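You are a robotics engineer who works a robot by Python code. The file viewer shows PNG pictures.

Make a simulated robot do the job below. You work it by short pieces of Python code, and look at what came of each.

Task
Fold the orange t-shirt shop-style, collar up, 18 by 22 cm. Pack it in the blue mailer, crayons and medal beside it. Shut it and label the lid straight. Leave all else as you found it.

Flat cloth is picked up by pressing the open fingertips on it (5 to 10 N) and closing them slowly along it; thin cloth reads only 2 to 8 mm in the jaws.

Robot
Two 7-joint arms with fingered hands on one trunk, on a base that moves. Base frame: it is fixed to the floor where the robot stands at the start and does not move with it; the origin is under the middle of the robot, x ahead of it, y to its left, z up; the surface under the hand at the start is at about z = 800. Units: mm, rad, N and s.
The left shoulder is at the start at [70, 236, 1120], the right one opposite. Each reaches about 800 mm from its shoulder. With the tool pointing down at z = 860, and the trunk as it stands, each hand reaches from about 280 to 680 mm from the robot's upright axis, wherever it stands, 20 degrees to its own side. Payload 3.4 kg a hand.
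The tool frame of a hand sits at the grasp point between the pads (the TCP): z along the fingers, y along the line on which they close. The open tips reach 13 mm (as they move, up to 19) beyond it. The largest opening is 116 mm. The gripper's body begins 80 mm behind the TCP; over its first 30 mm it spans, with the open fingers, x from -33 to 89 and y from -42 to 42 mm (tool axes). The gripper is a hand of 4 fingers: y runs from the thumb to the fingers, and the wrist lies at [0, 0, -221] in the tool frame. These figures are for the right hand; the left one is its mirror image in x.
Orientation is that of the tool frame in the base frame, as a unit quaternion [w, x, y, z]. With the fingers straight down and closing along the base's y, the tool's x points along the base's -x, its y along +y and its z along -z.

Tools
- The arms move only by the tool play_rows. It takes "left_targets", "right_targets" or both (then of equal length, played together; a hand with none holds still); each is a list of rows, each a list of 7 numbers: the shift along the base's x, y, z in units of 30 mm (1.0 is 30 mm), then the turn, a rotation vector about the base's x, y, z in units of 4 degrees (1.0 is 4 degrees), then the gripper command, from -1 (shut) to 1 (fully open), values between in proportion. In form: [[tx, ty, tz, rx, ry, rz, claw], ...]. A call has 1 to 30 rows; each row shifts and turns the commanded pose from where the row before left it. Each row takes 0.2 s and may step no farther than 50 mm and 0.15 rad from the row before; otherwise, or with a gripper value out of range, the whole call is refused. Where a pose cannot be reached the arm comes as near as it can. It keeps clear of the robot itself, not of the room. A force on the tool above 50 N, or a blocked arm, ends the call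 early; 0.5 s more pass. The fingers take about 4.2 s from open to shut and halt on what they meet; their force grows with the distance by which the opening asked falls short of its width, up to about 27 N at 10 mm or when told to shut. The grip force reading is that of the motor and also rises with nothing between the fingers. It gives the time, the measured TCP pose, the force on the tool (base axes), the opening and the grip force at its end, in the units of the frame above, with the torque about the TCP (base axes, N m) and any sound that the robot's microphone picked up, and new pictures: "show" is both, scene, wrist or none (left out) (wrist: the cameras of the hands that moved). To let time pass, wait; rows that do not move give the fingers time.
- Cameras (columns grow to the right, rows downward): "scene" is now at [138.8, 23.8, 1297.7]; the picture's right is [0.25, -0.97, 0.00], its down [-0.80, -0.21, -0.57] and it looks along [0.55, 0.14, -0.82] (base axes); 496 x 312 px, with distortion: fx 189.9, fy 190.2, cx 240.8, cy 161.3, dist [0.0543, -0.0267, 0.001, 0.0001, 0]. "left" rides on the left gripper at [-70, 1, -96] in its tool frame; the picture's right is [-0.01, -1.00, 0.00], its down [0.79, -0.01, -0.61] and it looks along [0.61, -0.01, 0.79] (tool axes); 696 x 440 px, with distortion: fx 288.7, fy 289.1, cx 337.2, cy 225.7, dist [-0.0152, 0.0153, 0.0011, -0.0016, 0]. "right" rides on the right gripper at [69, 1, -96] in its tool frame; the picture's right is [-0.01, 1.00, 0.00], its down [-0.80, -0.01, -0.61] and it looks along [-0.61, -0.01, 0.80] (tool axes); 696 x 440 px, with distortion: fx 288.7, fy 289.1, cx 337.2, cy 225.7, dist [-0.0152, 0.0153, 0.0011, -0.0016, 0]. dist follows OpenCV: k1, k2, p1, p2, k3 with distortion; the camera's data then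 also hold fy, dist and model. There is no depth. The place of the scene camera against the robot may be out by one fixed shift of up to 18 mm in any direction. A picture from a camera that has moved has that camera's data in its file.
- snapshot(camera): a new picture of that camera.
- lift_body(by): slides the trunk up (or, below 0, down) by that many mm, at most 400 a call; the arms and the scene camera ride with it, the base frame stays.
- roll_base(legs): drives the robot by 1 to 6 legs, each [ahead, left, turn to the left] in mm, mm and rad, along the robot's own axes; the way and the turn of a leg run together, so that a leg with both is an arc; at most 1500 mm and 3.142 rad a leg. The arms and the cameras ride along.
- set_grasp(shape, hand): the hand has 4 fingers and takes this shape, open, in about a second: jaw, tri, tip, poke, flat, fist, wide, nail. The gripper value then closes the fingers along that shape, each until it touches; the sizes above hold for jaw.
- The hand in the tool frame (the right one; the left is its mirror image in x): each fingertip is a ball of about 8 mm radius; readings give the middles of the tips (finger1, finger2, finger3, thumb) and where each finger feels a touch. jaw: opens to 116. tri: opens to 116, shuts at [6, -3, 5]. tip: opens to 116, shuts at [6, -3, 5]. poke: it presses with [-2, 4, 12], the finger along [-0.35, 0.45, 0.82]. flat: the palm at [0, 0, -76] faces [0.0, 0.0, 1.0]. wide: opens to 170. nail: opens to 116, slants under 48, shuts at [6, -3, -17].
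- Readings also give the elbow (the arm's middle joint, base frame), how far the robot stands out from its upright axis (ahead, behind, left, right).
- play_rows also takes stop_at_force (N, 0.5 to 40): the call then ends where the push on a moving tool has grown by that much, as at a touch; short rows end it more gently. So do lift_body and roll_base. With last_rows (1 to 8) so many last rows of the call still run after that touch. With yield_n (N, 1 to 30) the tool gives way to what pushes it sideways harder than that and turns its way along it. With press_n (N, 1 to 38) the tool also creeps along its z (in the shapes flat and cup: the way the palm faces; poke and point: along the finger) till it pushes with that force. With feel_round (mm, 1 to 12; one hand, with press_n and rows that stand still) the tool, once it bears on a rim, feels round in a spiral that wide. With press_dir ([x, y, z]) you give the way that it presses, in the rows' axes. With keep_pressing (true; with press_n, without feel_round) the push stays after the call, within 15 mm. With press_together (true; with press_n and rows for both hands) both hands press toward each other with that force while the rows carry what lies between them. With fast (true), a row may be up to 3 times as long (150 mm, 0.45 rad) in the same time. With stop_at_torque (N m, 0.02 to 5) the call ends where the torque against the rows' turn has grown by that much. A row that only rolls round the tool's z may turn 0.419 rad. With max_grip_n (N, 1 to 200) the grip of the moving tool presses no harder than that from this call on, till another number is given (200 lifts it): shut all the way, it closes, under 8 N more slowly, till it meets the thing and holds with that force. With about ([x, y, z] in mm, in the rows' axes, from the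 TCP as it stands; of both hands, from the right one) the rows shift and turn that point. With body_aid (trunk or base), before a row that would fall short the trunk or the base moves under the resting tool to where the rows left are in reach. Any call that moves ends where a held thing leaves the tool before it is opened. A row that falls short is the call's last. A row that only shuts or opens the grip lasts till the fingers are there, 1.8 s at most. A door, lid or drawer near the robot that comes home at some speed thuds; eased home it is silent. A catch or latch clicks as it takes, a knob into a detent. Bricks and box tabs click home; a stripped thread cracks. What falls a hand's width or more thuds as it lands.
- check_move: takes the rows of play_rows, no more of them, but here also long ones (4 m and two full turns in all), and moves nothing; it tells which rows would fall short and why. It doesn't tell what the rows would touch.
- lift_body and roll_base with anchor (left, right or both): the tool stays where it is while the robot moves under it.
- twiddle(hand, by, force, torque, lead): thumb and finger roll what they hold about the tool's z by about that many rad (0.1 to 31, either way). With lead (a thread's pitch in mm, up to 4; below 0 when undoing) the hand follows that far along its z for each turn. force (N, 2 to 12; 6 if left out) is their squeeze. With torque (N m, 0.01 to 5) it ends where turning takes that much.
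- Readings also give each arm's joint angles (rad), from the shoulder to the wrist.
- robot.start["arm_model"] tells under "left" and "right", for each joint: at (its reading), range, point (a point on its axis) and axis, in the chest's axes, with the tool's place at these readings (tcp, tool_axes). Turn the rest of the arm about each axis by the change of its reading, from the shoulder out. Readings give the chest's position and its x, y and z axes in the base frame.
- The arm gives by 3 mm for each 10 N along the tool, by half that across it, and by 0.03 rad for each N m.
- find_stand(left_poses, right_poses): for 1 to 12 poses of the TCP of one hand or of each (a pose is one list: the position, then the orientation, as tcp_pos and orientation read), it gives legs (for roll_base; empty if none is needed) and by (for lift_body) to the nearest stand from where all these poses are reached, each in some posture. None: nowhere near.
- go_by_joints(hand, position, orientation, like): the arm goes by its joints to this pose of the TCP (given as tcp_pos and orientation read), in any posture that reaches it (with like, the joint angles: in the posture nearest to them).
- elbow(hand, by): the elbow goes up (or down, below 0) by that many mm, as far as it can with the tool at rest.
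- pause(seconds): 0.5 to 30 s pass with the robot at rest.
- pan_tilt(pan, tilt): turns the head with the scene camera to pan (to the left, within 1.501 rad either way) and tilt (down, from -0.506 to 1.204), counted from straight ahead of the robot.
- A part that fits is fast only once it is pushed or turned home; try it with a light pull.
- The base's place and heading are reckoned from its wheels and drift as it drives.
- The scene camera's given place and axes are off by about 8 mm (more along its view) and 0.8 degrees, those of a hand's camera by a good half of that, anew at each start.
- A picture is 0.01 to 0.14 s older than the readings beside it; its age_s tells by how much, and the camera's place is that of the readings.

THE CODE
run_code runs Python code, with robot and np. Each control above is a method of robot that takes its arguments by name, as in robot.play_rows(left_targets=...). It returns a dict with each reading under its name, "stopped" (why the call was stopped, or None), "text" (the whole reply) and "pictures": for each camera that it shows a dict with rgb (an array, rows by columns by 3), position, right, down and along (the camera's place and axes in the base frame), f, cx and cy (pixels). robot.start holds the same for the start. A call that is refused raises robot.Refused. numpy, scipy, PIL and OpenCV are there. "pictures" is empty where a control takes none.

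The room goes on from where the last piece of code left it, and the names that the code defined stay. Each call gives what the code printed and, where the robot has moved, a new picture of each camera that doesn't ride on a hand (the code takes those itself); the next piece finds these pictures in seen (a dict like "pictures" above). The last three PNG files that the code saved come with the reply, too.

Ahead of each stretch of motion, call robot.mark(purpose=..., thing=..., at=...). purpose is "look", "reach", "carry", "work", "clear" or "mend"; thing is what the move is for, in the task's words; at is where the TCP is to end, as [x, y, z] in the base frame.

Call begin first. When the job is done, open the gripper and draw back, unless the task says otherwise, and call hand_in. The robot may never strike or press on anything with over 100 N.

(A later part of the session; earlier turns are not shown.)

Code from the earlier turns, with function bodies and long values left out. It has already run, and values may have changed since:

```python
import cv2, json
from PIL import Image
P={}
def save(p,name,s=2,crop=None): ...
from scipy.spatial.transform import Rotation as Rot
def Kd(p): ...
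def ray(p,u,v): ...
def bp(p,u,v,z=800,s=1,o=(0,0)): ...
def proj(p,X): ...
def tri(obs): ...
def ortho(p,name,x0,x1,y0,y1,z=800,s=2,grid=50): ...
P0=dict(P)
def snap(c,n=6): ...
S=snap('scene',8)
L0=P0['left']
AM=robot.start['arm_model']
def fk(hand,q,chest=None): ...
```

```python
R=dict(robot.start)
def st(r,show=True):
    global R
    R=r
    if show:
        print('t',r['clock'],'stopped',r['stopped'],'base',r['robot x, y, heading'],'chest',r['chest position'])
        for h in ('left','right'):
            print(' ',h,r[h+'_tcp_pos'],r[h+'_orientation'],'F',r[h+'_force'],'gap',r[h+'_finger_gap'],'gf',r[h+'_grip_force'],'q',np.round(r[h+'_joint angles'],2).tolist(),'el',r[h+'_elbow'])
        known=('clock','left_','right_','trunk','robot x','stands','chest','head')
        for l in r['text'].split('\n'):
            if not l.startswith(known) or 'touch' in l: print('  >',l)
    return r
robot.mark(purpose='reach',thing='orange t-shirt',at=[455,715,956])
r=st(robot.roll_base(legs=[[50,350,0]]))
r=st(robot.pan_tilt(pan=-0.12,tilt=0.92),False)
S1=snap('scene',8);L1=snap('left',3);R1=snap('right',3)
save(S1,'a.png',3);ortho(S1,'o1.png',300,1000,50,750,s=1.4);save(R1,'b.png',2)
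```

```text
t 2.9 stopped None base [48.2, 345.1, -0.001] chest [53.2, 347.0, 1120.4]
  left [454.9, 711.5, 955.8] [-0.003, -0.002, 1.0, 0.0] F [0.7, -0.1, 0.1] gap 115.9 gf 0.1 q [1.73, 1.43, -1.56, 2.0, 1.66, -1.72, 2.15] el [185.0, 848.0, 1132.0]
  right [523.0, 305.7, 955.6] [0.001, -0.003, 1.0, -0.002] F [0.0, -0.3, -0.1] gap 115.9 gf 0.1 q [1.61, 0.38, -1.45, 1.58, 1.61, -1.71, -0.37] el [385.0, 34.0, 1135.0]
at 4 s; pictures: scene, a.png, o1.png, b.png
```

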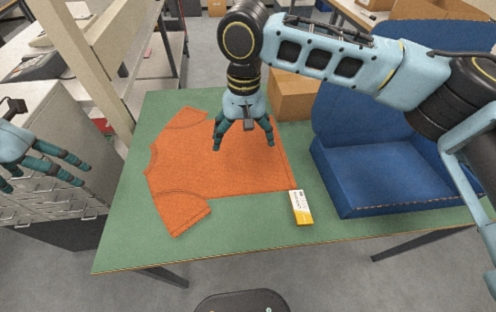

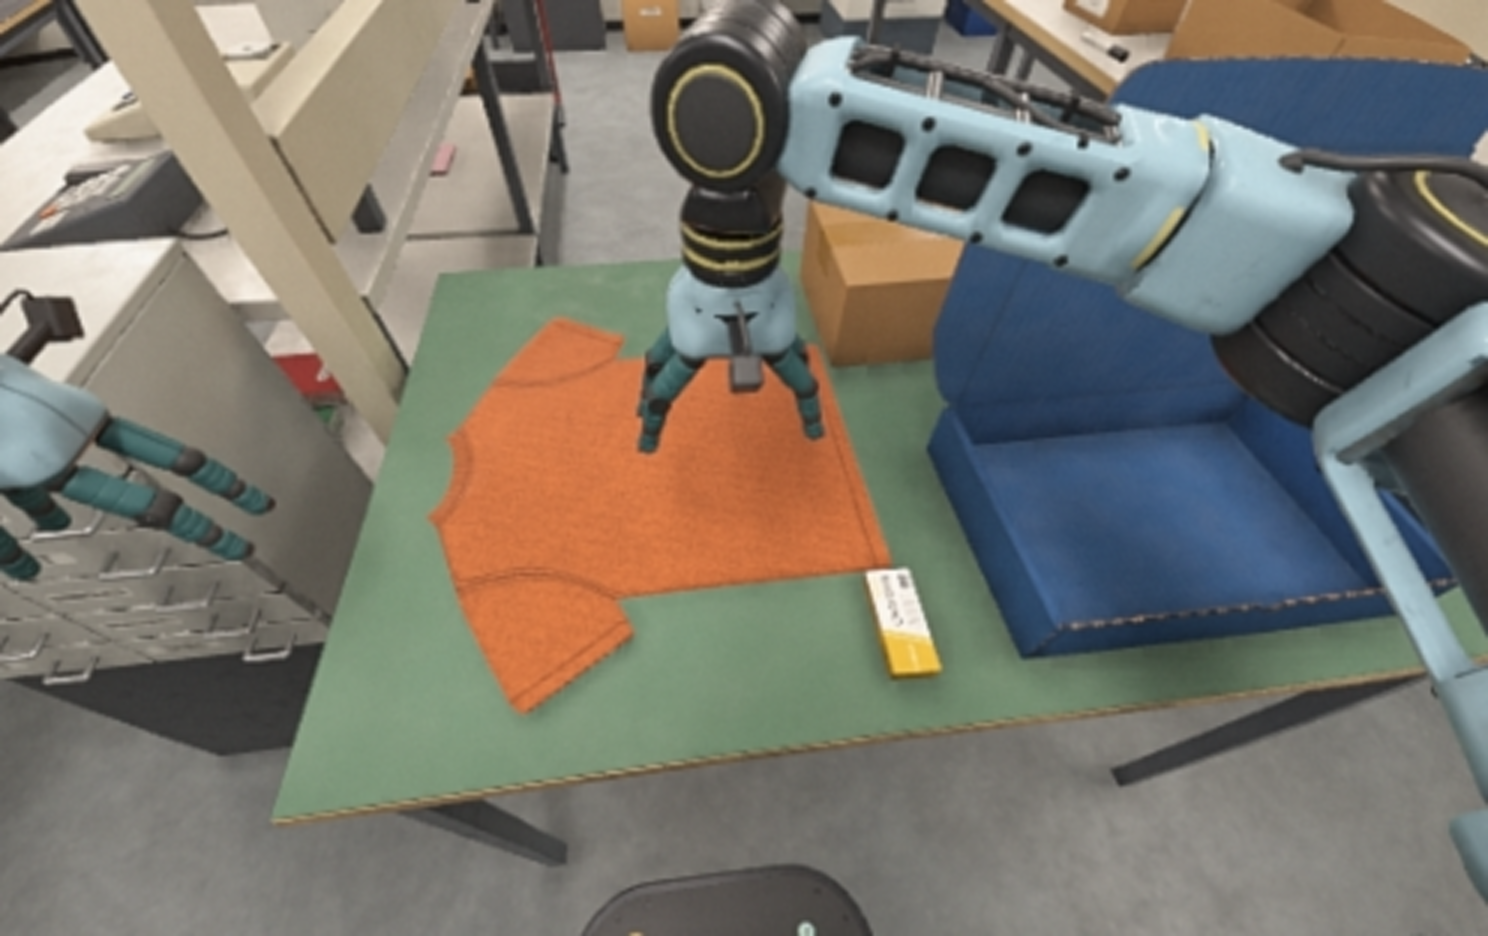

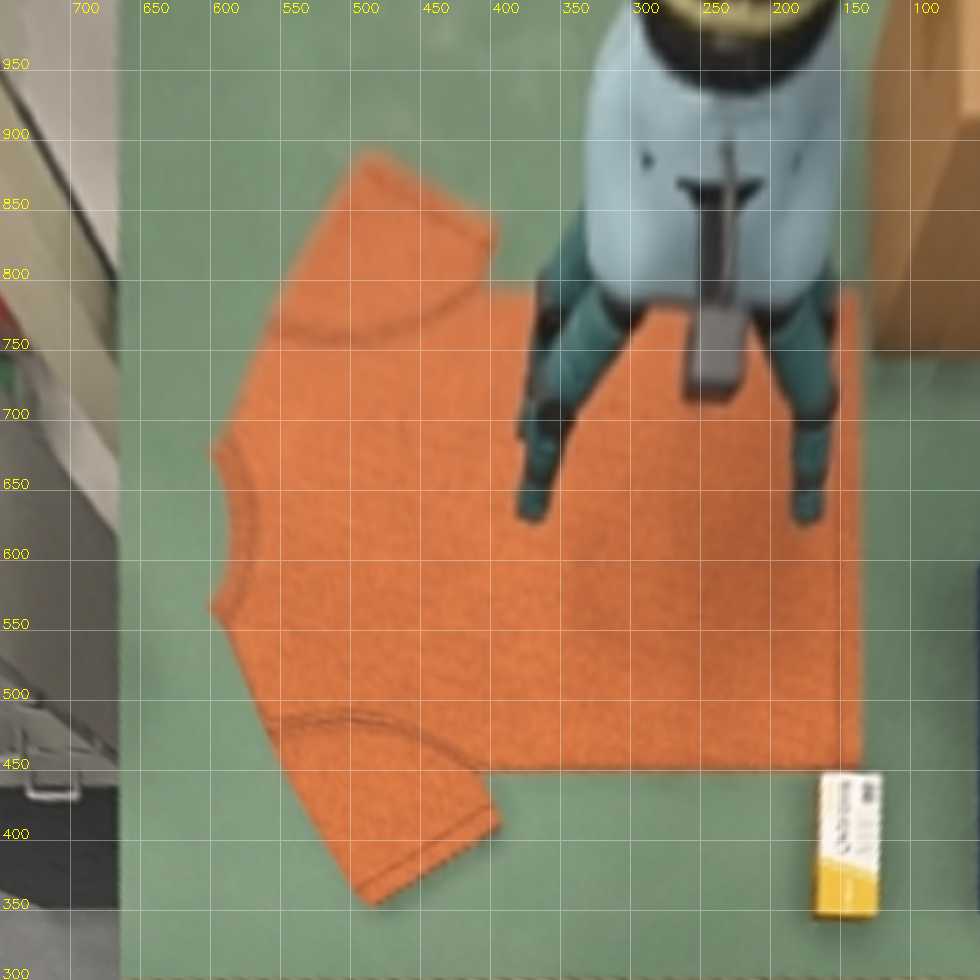

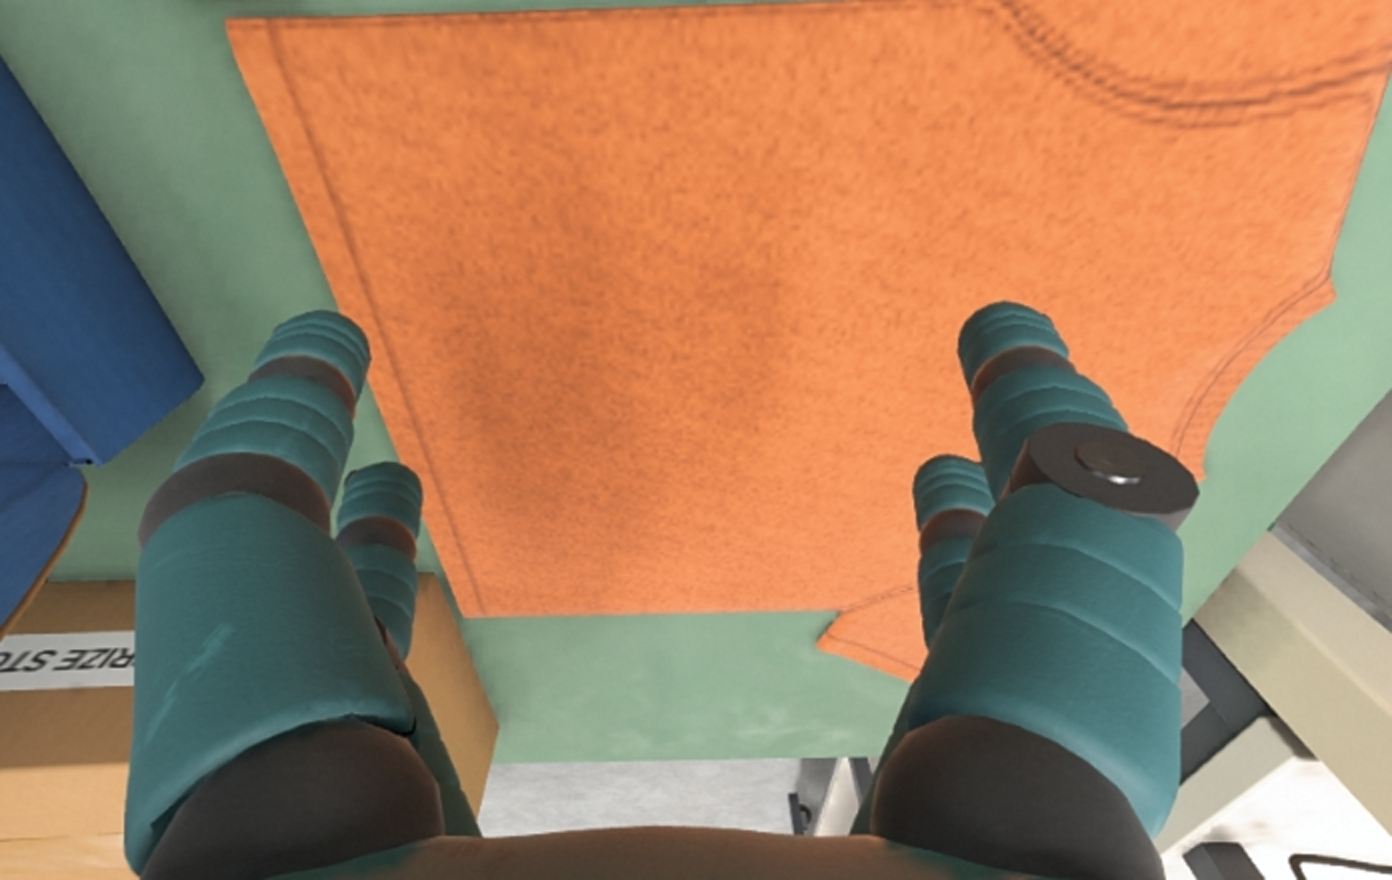

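```python
fr=dict(hemN=(227,19),hemF=(466,618),neckN=(1336,294),neckF=(1203,480),pitF=(838,611),cuffF=(817,648),boxBL=(204,381),cartNL=(436,573),cartFL=(497,725))
fs=dict(hemN=(892,567),hemF=(815,345),neckN=(429,517),neckF=(447,439),pitF=(619,359),cuffF=(624,339),boxBL=(929,448),cartNL=(833,366),cartFL=(801,275),tipN=(526,713),tipF=(560,317),cuffN=(634,634),pitN=(620,598))
for k in fs:
    print(k,'scene',bp(S1,*fs[k],801,3),'right',bp(R1,*fr[k],801,2) if k in fr else '')
print('carton top', [bp(S1,848,285,z,3) for z in (900,920,940)])
ortho(R1,'o1.png',400,950,50,700,s=1.6,z=801)
save(L1,'a.png',2)
save(S1,'b.png',5,(260,0,496,230))
```

```text
hemN scene [449.4 136.2 801. ] right [454.8 149.9 801. ]
hemF scene [789.4 138.9 801. ] right [791.3 157.5 801. ]
neckN scene [565.1 599.4 801. ] right [554.7 602.7 801. ]
neckF scene [674.3 599.3 801. ] right [664.3 605.8 801. ]
pitF scene [792.2 401.  801. ] right [783.5 417.9 801. ]
cuffF scene [832.2 393.7 801. ] right [827.2 409.8 801. ]
boxBL scene [594.7  48.3 801. ] right [599.3  68.8 801. ]
cartNL scene [745.5 124.6 801. ] right [743.9 148.4 801. ]
cartFL scene [950.5 125.4 801. ] right [939.9 151.1 801. ]
tipN scene [352.7 482.2 801. ] right 
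tipF scene [889.8 481.6 801. ] right 
cuffN scene [410.2 391.3 801. ] right 
pitN scene [447.7 403.7 801. ] right 
carton top [array([773.8, 115.7, 900. ]), array([744.9, 126.7, 920. ]), array([716.1, 137.6, 940. ])]
at 4 s; pictures: o1.png, a.png, b.png
```

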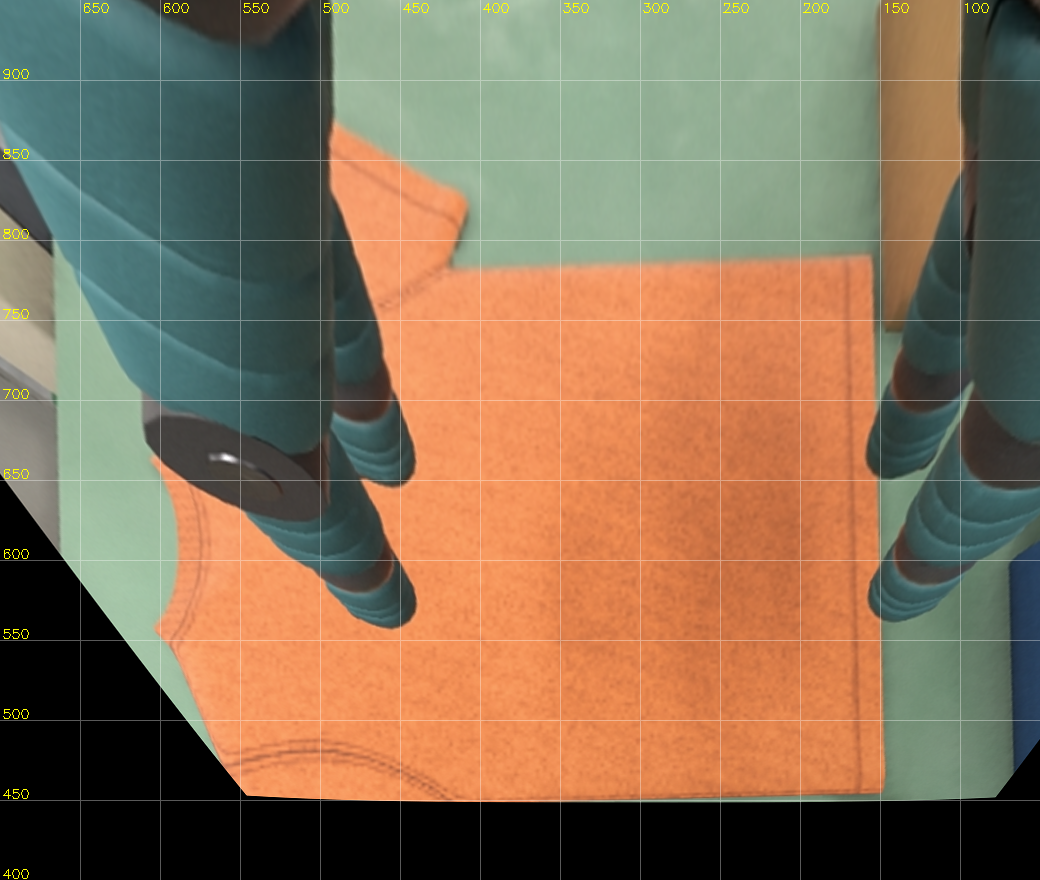

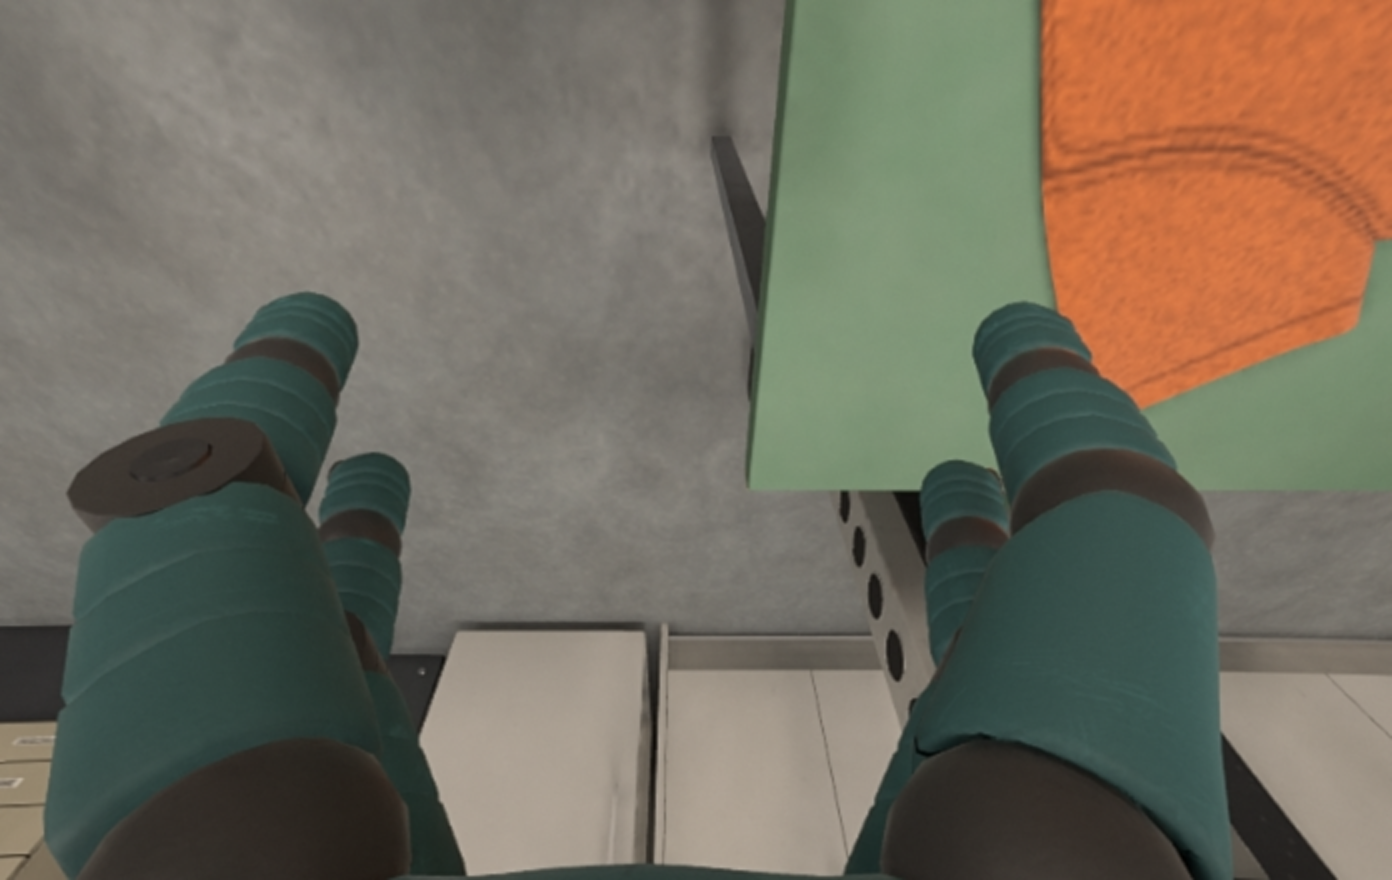

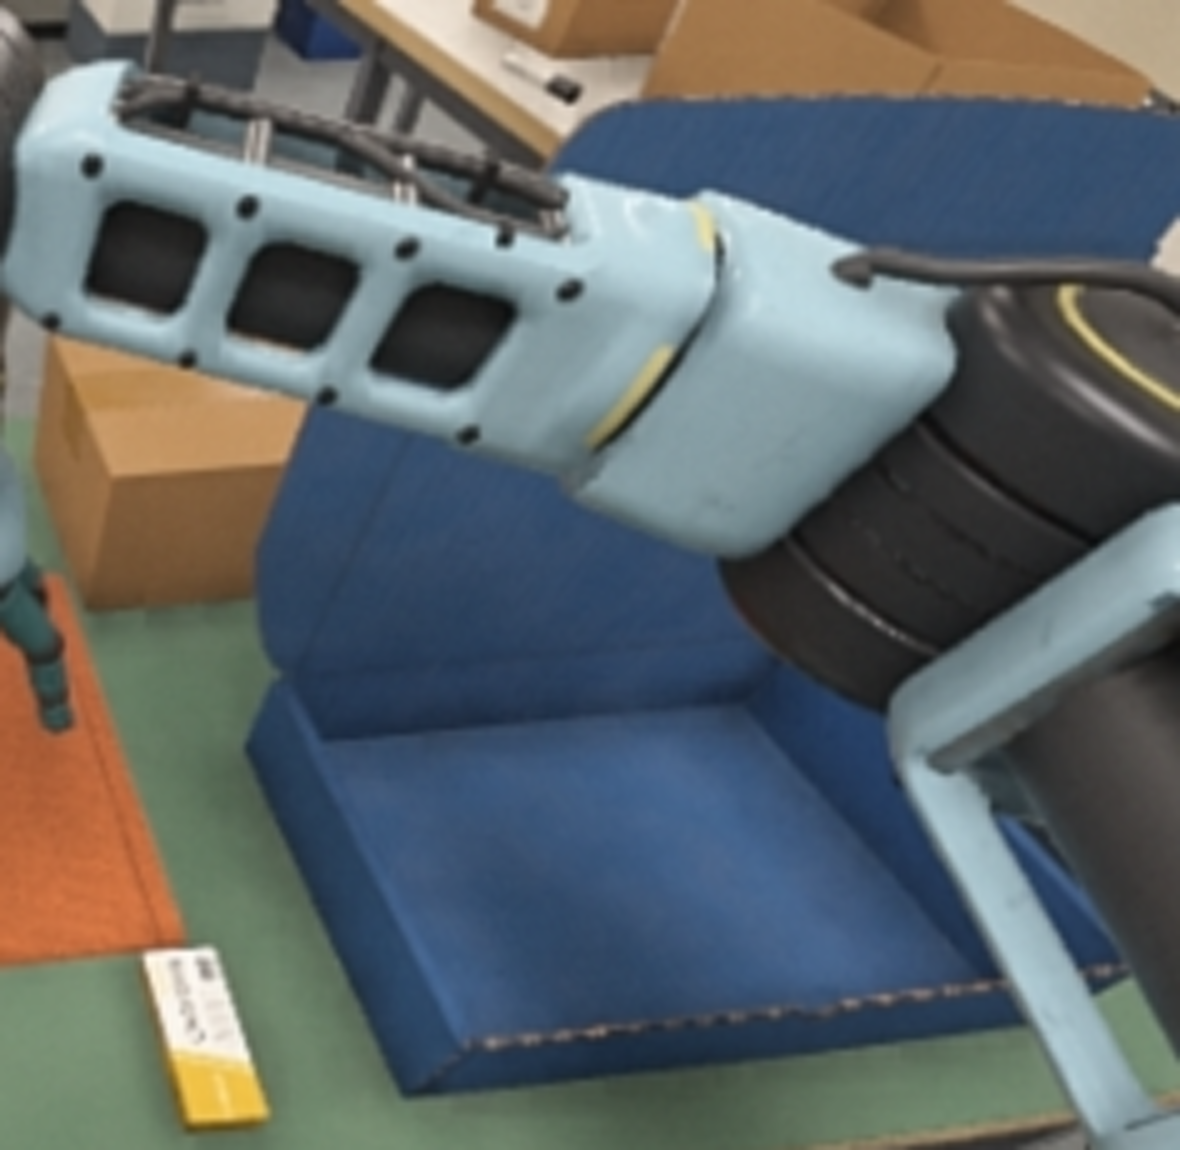

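```python
from scipy.optimize import least_squares
PICS={}   # name -> (pic, cam, stand)
def reg(n,p,cam,stand): PICS[n]=(p,cam,stand)
reg('S0',S,'scene',0);reg('L0',P0['left'],'left',0);reg('R0',P0['right'],'right',0)
reg('S1',S1,'scene',1);reg('L1',L1,'left',1);reg('R1',R1,'right',1)
def sheet(items,name,half=12,s=8,cols=8):
    tiles=[]
    for lab,p,(u,v) in items:
        M=np.array([[1/s,0,u-half],[0,1/s,v-half]])
        t=cv2.warpAffine(np.ascontiguousarray(p['rgb']),M,(2*half*s,2*half*s),flags=cv2.INTER_CUBIC|cv2.WARP_INVERSE_MAP)
        c=half*s
        for a,b in (((c-14,c),(c-4,c)),((c+4,c),(c+14,c)),((c,c-14),(c,c-4)),((c,c+4),(c,c+14))): cv2.line(t,a,b,(255,255,255),1)
        cv2.putText(t,lab,(2,12),0,.42,(255,255,0),1);t[-1]=0;t[:,-1]=0;tiles.append(t)
    while len(tiles)%cols: tiles.append(np.zeros_like(tiles[0]))
    Image.fromarray(np.vstack([np.hstack(tiles[i:i+cols]) for i in range(0,len(tiles),cols)])).save(name)
OBS=[]
def ob(pic,s,**k):
    for n,(u,v) in k.items(): OBS.append([pic,n,(u+.5)/s-.5,(v+.5)/s-.5])
ob('S1',3,**fs); ob('S1',3,tabNL=(273,820),tabFL=(440,273),crFL=(866,571),crFR=(908,569),crNR=(941,669),boxFL=(1023,657))
ob('R1',2,**fr)
ob('L1',2,tabNL=(751,489),pitN=(1374,239),cuffN=(1357,329))
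ob('L0',2,tabNL=(90,409),pitN=(531,91),cuffN=(582,194),tipN=(399,326),hemN=(1262,78),crFL=(1180,113),crFR=(1293,115),crNR=(1146,357),boxFL=(1305,329))
ob('R0',2,hemN=(1160,168),crFL=(1283,147),crFR=(1173,148),pitF=(1296,649),cuffF=(1254,678),tipF=(1326,716))
ob('S0',3,tabNL=(152,502),tabFL=(485,160),tipN=(335,492),cuffN=(448,469),pitN=(454,440),tipF=(553,214),cuffF=(595,243),pitF=(583,259),hemF=(756,291),crFL=(655,483),crFR=(692,488),crNR=(660,574))
def showobs(name,sel=lambda o:True):
    sheet([(f'{i} {o[0]} {o[1]}',PICS[o[0]][0],(o[2],o[3])) for i,o in enumerate(OBS) if sel(o)],name,cols=7)
showobs('a.png',lambda o:o[0][0]=='S');showobs('b.png',lambda o:o[0][0]!='S')
```

```text
at 4 s; pictures: a.png, b.png
```

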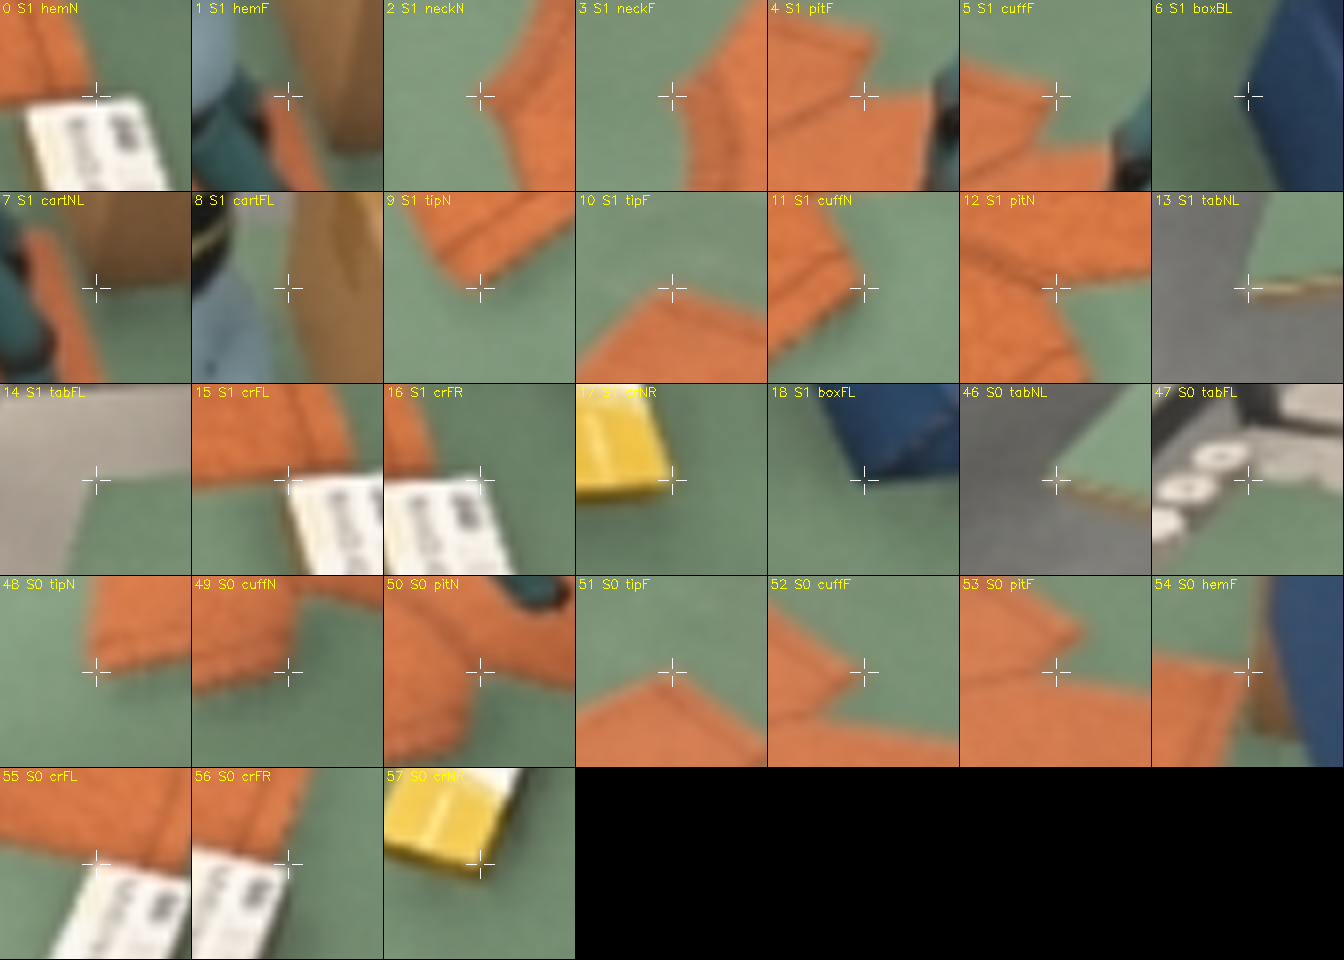

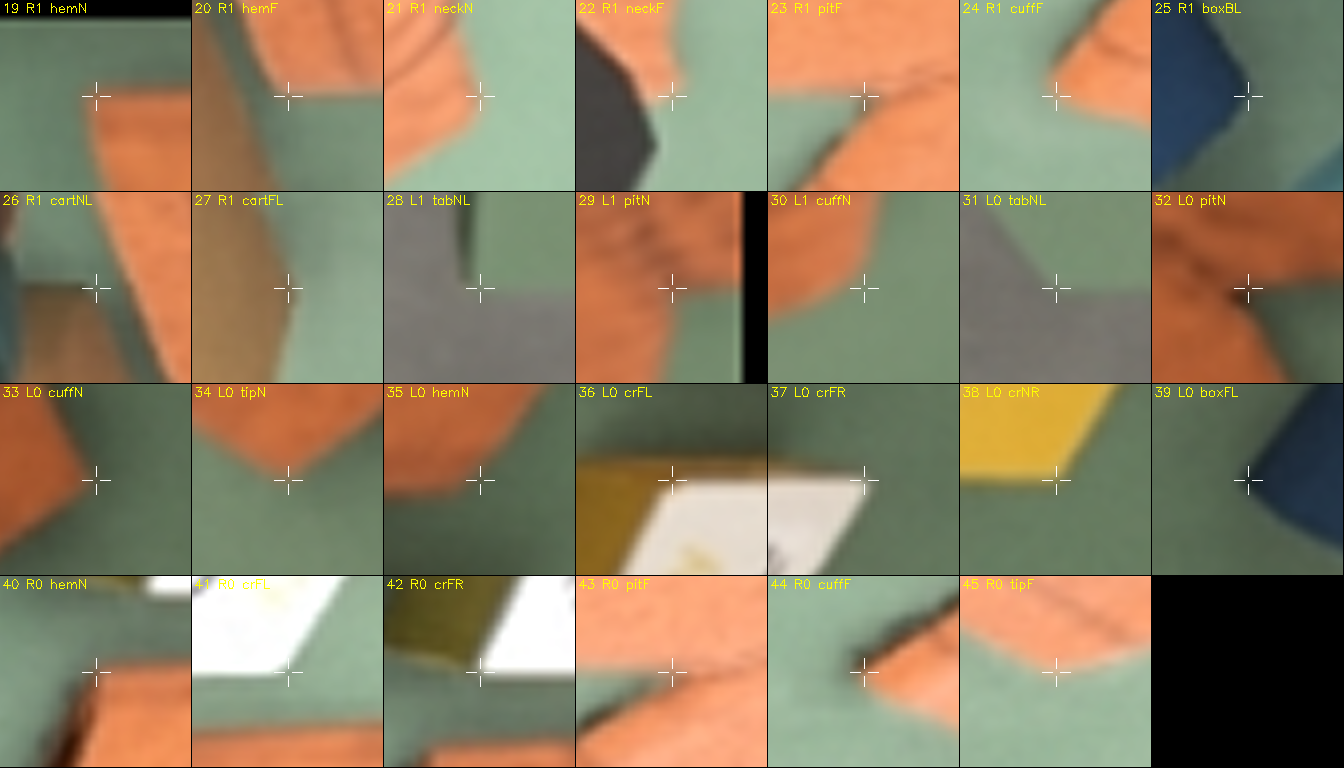

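```python
def nud(i,du,dv): OBS[i][2]+=du/8;OBS[i][3]+=dv/8
for i,d in {0:(-5,-2),1:(-5,0),2:(0,0),3:(3,-3),4:(0,0),5:(0,-3),6:(-3,0),7:(0,3),10:(-5,-3),11:(0,-5),12:(-3,0),13:(-5,0),14:(-3,0),15:(-5,-2),16:(0,-3),18:(-5,3),46:(-5,0),47:(-5,0),48:(-8,0),49:(-3,0),50:(-3,-5),52:(-3,0),53:(-3,0),54:(0,-3),55:(-3,-3),56:(0,-3),19:(-10,-3),20:(-8,0),21:(3,10),23:(5,-3),24:(-10,0),25:(-2,0),26:(5,-5),27:(5,8),28:(-8,3),29:(5,3),30:(-3,-8),33:(-3,3),35:(-20,12),36:(-5,0),37:(8,-2),40:(0,-8),43:(10,0),39:(-6,0)}.items(): nud(i,*d)
KNOWNZ={n:802 for n in 'hemN hemF neckN neckF pitF cuffF tipN tipF cuffN pitN'.split()}
KNOWNZ.update(tabNL=800,tabFL=800,boxBL=800,boxFL=800,cartNL=800,cartFL=800)
CAL={'scene':np.zeros(9),'left':np.zeros(6),'right':np.zeros(6)}
STAND={0:np.zeros(3)}
FIX=[]  # (pic,X,u,v)
def cor(p,cam,c=None):
    c=CAL[cam] if c is None else c
    A=np.array([p['right'],p['down'],p['along']],float).T
    U,_,Vt=np.linalg.svd(A);A=U@Vt
    q=dict(p);pos=np.array(p['position'],float)+A@c[3:6]
    if cam=='scene': pos=pos+c[6:9]
    A=A@Rot.from_rotvec(c[:3]).as_matrix()
    q.update(position=pos,right=A[:,0],down=A[:,1],along=A[:,2]);return q
def w2s(X,s):
    X=np.array(X,float);c,sn=np.cos(s[2]),np.sin(s[2]);d=X[:2]-[500,200]
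    return np.array([500+c*d[0]-sn*d[1]+s[0],200+sn*d[0]+c*d[1]+s[1],X[2]])
TZ=[0.,2.]
def BA(verbose=True):
    global PTS
    names=sorted({o[1] for o in OBS});stands=sorted({PICS[o[0]][2] for o in OBS}-{0})
    x0=[CAL['scene'],CAL['left'],CAL['right'],[0.]]+[STAND.get(s,np.zeros(3)) for s in stands]
    for n in names:
        oo=[o for o in OBS if o[1]==n]
        x0.append(bp(PICS[oo[0][0]][0],oo[0][2],oo[0][3],KNOWNZ.get(n,812)) if (n in KNOWNZ or len(oo)<2) else tri([(PICS[o[0]][0],o[2],o[3]) for o in oo])[0])
    x0=np.concatenate(x0)
    def un(x):
        cal={'scene':x[:9],'left':x[9:15],'right':x[15:21]};k=22
        sd={0:np.zeros(3)}
        for s in stands: sd[s]=x[k:k+3];k+=3
        return cal,x[21],sd,{n:x[k+3*i:k+3*i+3] for i,n in enumerate(names)}
    def f(x):
        cal,tz,sd,pt=un(x);pc={n:cor(p,c,cal[c]) for n,(p,c,s) in PICS.items()}
        r=[(proj(pc[o[0]],w2s(pt[o[1]],sd[PICS[o[0]][2]]))-o[2:4])/(0.5 if o[0][0]=='S' else 0.8) for o in OBS]
        r+=[(proj(pc[o[0]],o[1])-o[2:4])/0.7 for o in FIX]
        r+=[cal['scene']/([.01]*3+[4,4,7]+[8]*3),cal['left']/([.006]*3+[2.5,2.5,4]),cal['right']/([.006]*3+[2.5,2.5,4]),[(tz-TZ[0])/TZ[1]]]
        r+=[sd[s]/[8,8,.012] for s in stands]
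        r+=[[(pt[n][2]-KNOWNZ[n]-tz)/0.7] for n in names if n in KNOWNZ]
        return np.concatenate(r)
    s=least_squares(f,x0,loss='soft_l1',x_scale='jac');cal,tz,sd,PTS=un(s.x)
    CAL.update(cal);STAND.update(sd)
    if verbose:
        np.set_printoptions(suppress=True,precision=3,linewidth=150)
        print(cal,tz,sd);r=f(s.x)[:2*(len(OBS)+len(FIX))].reshape(-1,2)
        print('rms',np.sqrt((r**2).mean()),[(i,(OBS+FIX)[i][:2],np.round(e,1)) for i,e in enumerate(r) if np.abs(e).max()>2])
BA()
for n in PTS: print(n,np.round(w2s(PTS[n],STAND[1]),1))
```

```text
{'scene': array([-0.002, -0.009, -0.007, -2.81 ,  1.573,  2.268,  5.505,  3.712, -6.6  ]), 'left': array([-0.001, -0.003, -0.004,  0.001,  0.783,  0.192]), 'right': array([ 0.002, -0.001,  0.014, -0.317,  0.552, -0.981])} -0.34149391259067075 {0: array([0., 0., 0.]), 1: array([-1.957, -4.787, -0.002])}
rms 0.7236479832419078 [(1, ['S1', 'hemF'], array([ 2.1, -0.9])), (48, ['S0', 'tipN'], array([2.2, 1.7])), (53, ['S0', 'pitF'], array([-2.8,  0.4]))]
boxBL [596.   67.8 799.6]
boxFL [354.9  65.8 799.5]
cartFL [942.4 146.5 799.6]
cartNL [741.1 146.5 799.6]
crFL [444.2 182.5 813.8]
crFR [443.2 142.3 814.2]
crNR [347.2 143.7 813.7]
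cuffF [826.4 406.4 801.8]
cuffN [411.3 399.8 803.5]
hemF [785.7 155.7 801.8]
hemN [452.1 150.9 801.3]
neckF [669.2 607.3 801.7]
neckN [560.  607.  801.8]
pitF [785.4 415.1 801.5]
pitN [447.3 415.9 801.1]
tabFL [1002.2  676.6  799.7]
tabNL [300.7 667.5 799.1]
tipF [881.9 496.5 801.6]
tipN [352.8 490.7 802.2]
at 4 s; pictures: none, as the robot has not moved
```

```python
robot.mark(purpose='reach',thing='orange t-shirt',at=[383,463,812])
r=robot.set_grasp(shape='tip',hand='left');print(r['left_fingertips'],r['left_finger_gap'])
r=robot.set_grasp(shape='tip',hand='right');print(r['right_fingertips'],r['right_finger_gap']);st(r)
save(snap('right',1),'a.png',1.5);save(snap('scene',4),'b.png',3)
```

```text
[[-18.9, 66.1, 4.8], [19.1, 65.8, 4.9], [17.9, -66.5, 4.4], [-19.1, -66.4, 5.4]] 115.9
[[18.9, 66.3, 4.6], [-18.4, 65.6, 4.6], [-19.1, -66.4, 5.0], [18.5, -66.2, 5.2]] 115.9
t 5.9 stopped None base [48.3, 345.2, -0.001] chest [53.1, 346.3, 1120.4]
  left [454.8, 710.7, 956.2] [-0.003, -0.002, 1.0, 0.0] F [1.0, 0.2, -0.6] gap 115.9 gf 0.1 q [1.73, 1.43, -1.56, 2.0, 1.66, -1.72, 2.15] el [186.0, 848.0, 1132.0]
  right [522.8, 305.0, 955.6] [0.001, -0.003, 1.0, -0.002] F [0.3, -0.4, 0.0] gap 115.9 gf 0.2 q [1.61, 0.38, -1.45, 1.58, 1.61, -1.71, -0.37] el [385.0, 34.0, 1135.0]
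at 6 s; pictures: scene, a.png, b.png
```

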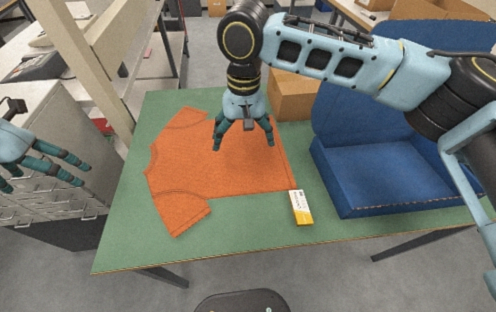

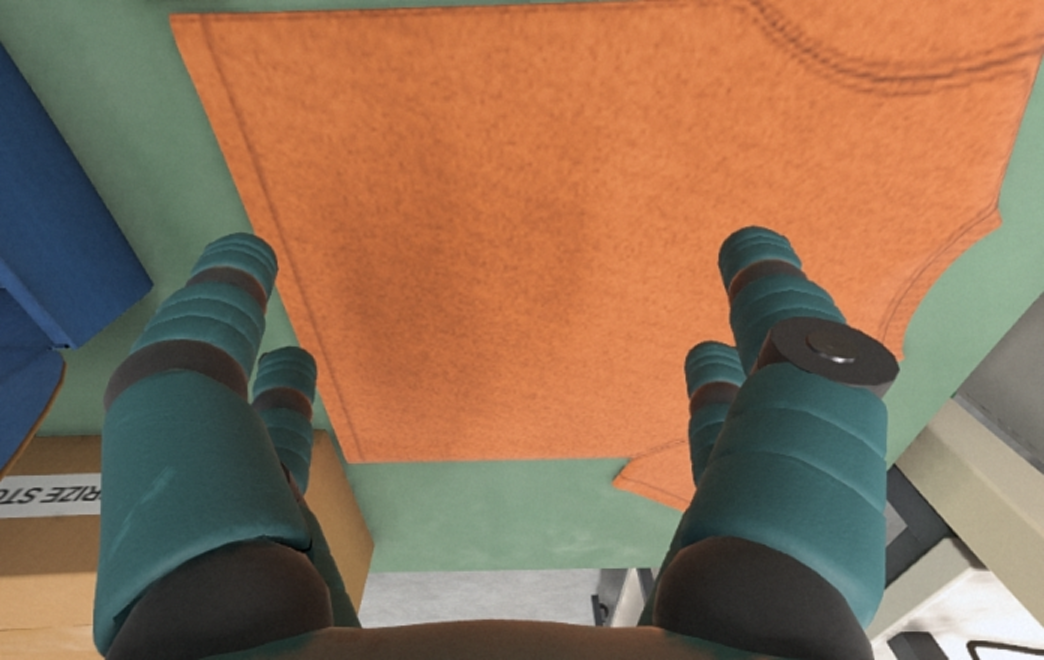

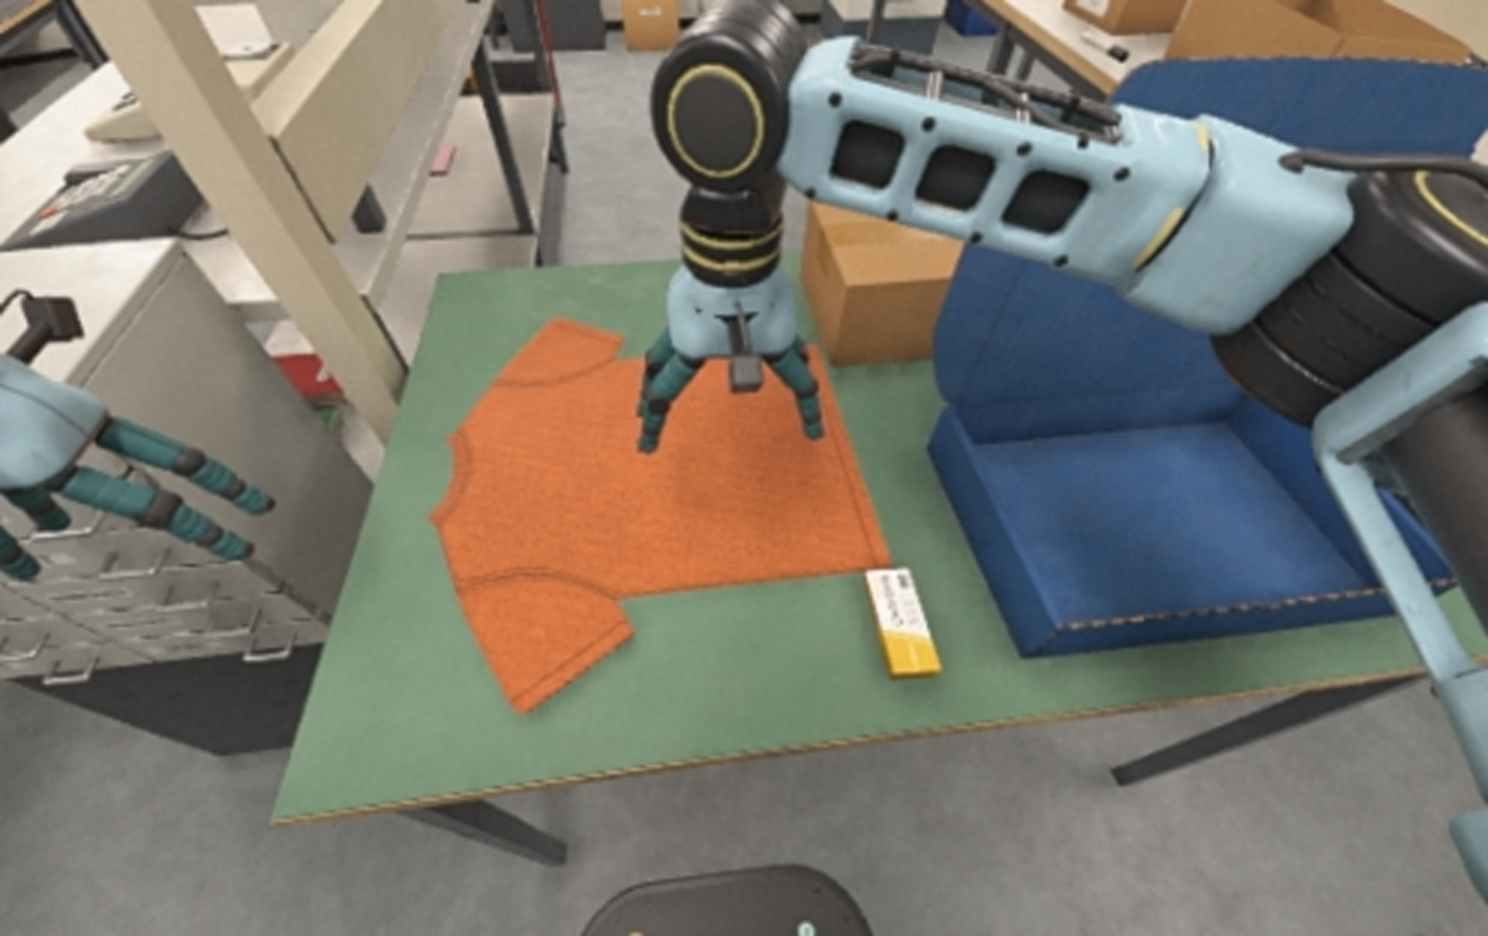

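```python
from scipy.interpolate import PchipInterpolator
from scipy.spatial.transform import Slerp
D=np.deg2rad
def Rx(a): return Rot.from_rotvec([D(a),0,0])
def Ry(a): return Rot.from_rotvec([0,D(a),0])
def Rz(a): return Rot.from_rotvec([0,0,D(a)])
RD=Rot.from_matrix(np.diag([-1.,1,-1]))
NEAR={'right':RD,'left':Rz(180)*RD}
def q2r(q): return Rot.from_quat([q[1],q[2],q[3],q[0]])
def r2q(r): q=r.as_quat();return [float(q[3]),float(q[0]),float(q[1]),float(q[2])]
def pose(h): return np.array(R[h+'_tcp_pos'],float),q2r(R[h+'_orientation'])
GAP={'left':116.,'right':116.}
def claw(g): return float(np.clip(g/58.-1,-1,1))
def mkrows(h,wps,n=None,step=36,ang=0.12,ease=True,start=None):
    # wps: list of (pos,rot,gap); None keeps the last
    p,r=start if start else pose(h);P_=[p];R_=[r];G=[GAP[h]]
    for w in wps:
        w=list(w)+[None]*(3-len(w))
        P_.append(P_[-1] if w[0] is None else np.array(w[0],float));R_.append(R_[-1] if w[1] is None else w[1]);G.append(G[-1] if w[2] is None else w[2])
    c=[max(np.linalg.norm(P_[i+1]-P_[i])/step,(R_[i+1]*R_[i].inv()).magnitude()/ang,0.05) for i in range(len(wps))]
    t=np.r_[0,np.cumsum(c)];T=t[-1]
    if n is None: n=int(np.ceil(T+(1.0 if ease and T>2 else 0)))
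    n=max(n,1);w=np.ones(n)
    if ease and n>3: w[0]=w[-1]=.55
    s=np.r_[0,np.cumsum(w)]/w.sum()*T;s[-1]=T
    PP=PchipInterpolator(t,np.array(P_))(s) if len(t)>2 else np.array([P_[0]+(P_[1]-P_[0])*x/T for x in s])
    RR=Slerp(t,Rot.concatenate(R_))(np.clip(s,0,T));GG=np.interp(s,t,G)
    return [[*map(float,(PP[i+1]-PP[i])/30),*map(float,(RR[i+1]*RR[i].inv()).as_rotvec()/D(4)),claw(GG[i+1])] for i in range(n)]
def plan(left=None,right=None,n=None,**k):
    d={h:w for h,w in (('left',left),('right',right)) if w}
    if n is None: n=max(len(mkrows(h,w,**k)) for h,w in d.items())
    return {h+'_targets':mkrows(h,w,n=n,**k) for h,w in d.items()}
def chk(rows):
    r=robot.check_move(**rows);print('check',len(list(rows.values())[0]),'rows:',r['text']);return r
def play(rows,show=True,**k):
    r=robot.play_rows(**rows,**k)
    for key,v in rows.items(): GAP[key.split('_')[0]]=(v[-1][6]+1)*58
    return st(r,show)
def tips(h):
    p,r=pose(h);return np.round(p+r.apply(np.array(R[h+'_fingertips'])),1)
PIN={'right':np.array([6,-3,5.]),'left':np.array([-6,-3,5.])}
def at(h,X,r,off=None): return np.array(X,float)-r.apply(PIN[h] if off is None else off)
def cs(c,n=4): return cor(snap(c,n),c)
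oL=Rz(32)*Ry(-15)*NEAR['left']; oR=Ry(-22)*NEAR['right']
pl,rl=pose('left')
rows=plan(left=[([440,600,935],Rz(-72)*rl,70),(at('left',[385,463,850],oL),oL,46)],
          right=[([490,250,925],Ry(-11)*RD,70),(at('right',[463,196,850],oR),oR,46)],ang=0.125)
chk(rows)
```

```text
check 22 rows: every row is in reach
left fingertips at the last pose, as now bent (base frame): [[410.0, 397.0, 847.0], [441.0, 417.0, 857.0], [371.0, 529.0, 857.0], [340.0, 509.0, 847.0]]
right fingertips at the last pose, as now bent (base frame): [[450.0, 264.0, 846.0], [485.0, 264.0, 860.0], [485.0, 132.0, 860.0], [450.0, 132.0, 845.0]]
at 6 s; pictures: scene
```

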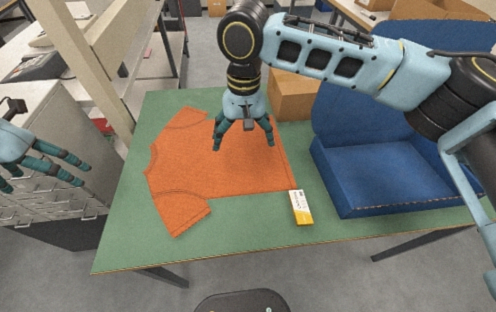

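```python
robot.mark(purpose='reach',thing='orange t-shirt',at=[385,463,812])
play(rows)
for h in ('left','right'): print(R[h+'_fingertips'],tips(h))
S2=snap('scene',8);L2=snap('left',3);R2=snap('right',3)
save(S2,'a.png',3);save(L2,'b.png',2);save(R2,'c.png',2)
```

```text
t 11.7 stopped None base [48.3, 345.2, -0.001] chest [52.8, 344.7, 1120.9]
  left [389.3, 462.1, 857.3] [-0.036, 0.953, 0.274, 0.126] F [0.3, 0.3, 0.5] gap 45.1 gf 0.1 q [1.59, 0.68, -1.78, 2.38, 1.23, -1.6, 0.7] el [348.9, 733.0, 1119.0]
  right [465.5, 198.1, 857.4] [0.191, -0.002, 0.982, 0.0] F [-0.2, 0.5, 0.5] gap 45.5 gf 0.1 q [1.44, 0.94, -1.66, 2.34, 1.0, -1.43, -0.12] el [303.0, -95.0, 1094.0]
  > left joints allow a turn about the tool's z of: [3.665, -2.443]
  > right joints allow a turn about the tool's z of: [3.84, -3.142]
[[-18.2, 31.0, 4.8], [19.3, 30.6, 5.4], [18.8, -30.1, 4.9], [-19.4, -31.9, 4.2]] [[391.9 427.2 848. ]
 [422.5 446.8 857.1]
 [389.8 497.9 857.4]
 [357.4 479.8 848.2]]
[[18.0, 29.5, 3.7], [-18.8, 30.1, 4.4], [-19.5, -29.6, 3.9], [18.6, -30.4, 5.2]] [[450.1 227.5 847.2]
 [484.5 228.3 860.3]
 [485.2 168.6 861.1]
 [450.3 167.6 845.6]]
at 12 s; pictures: scene, a.png, b.png, c.png
```

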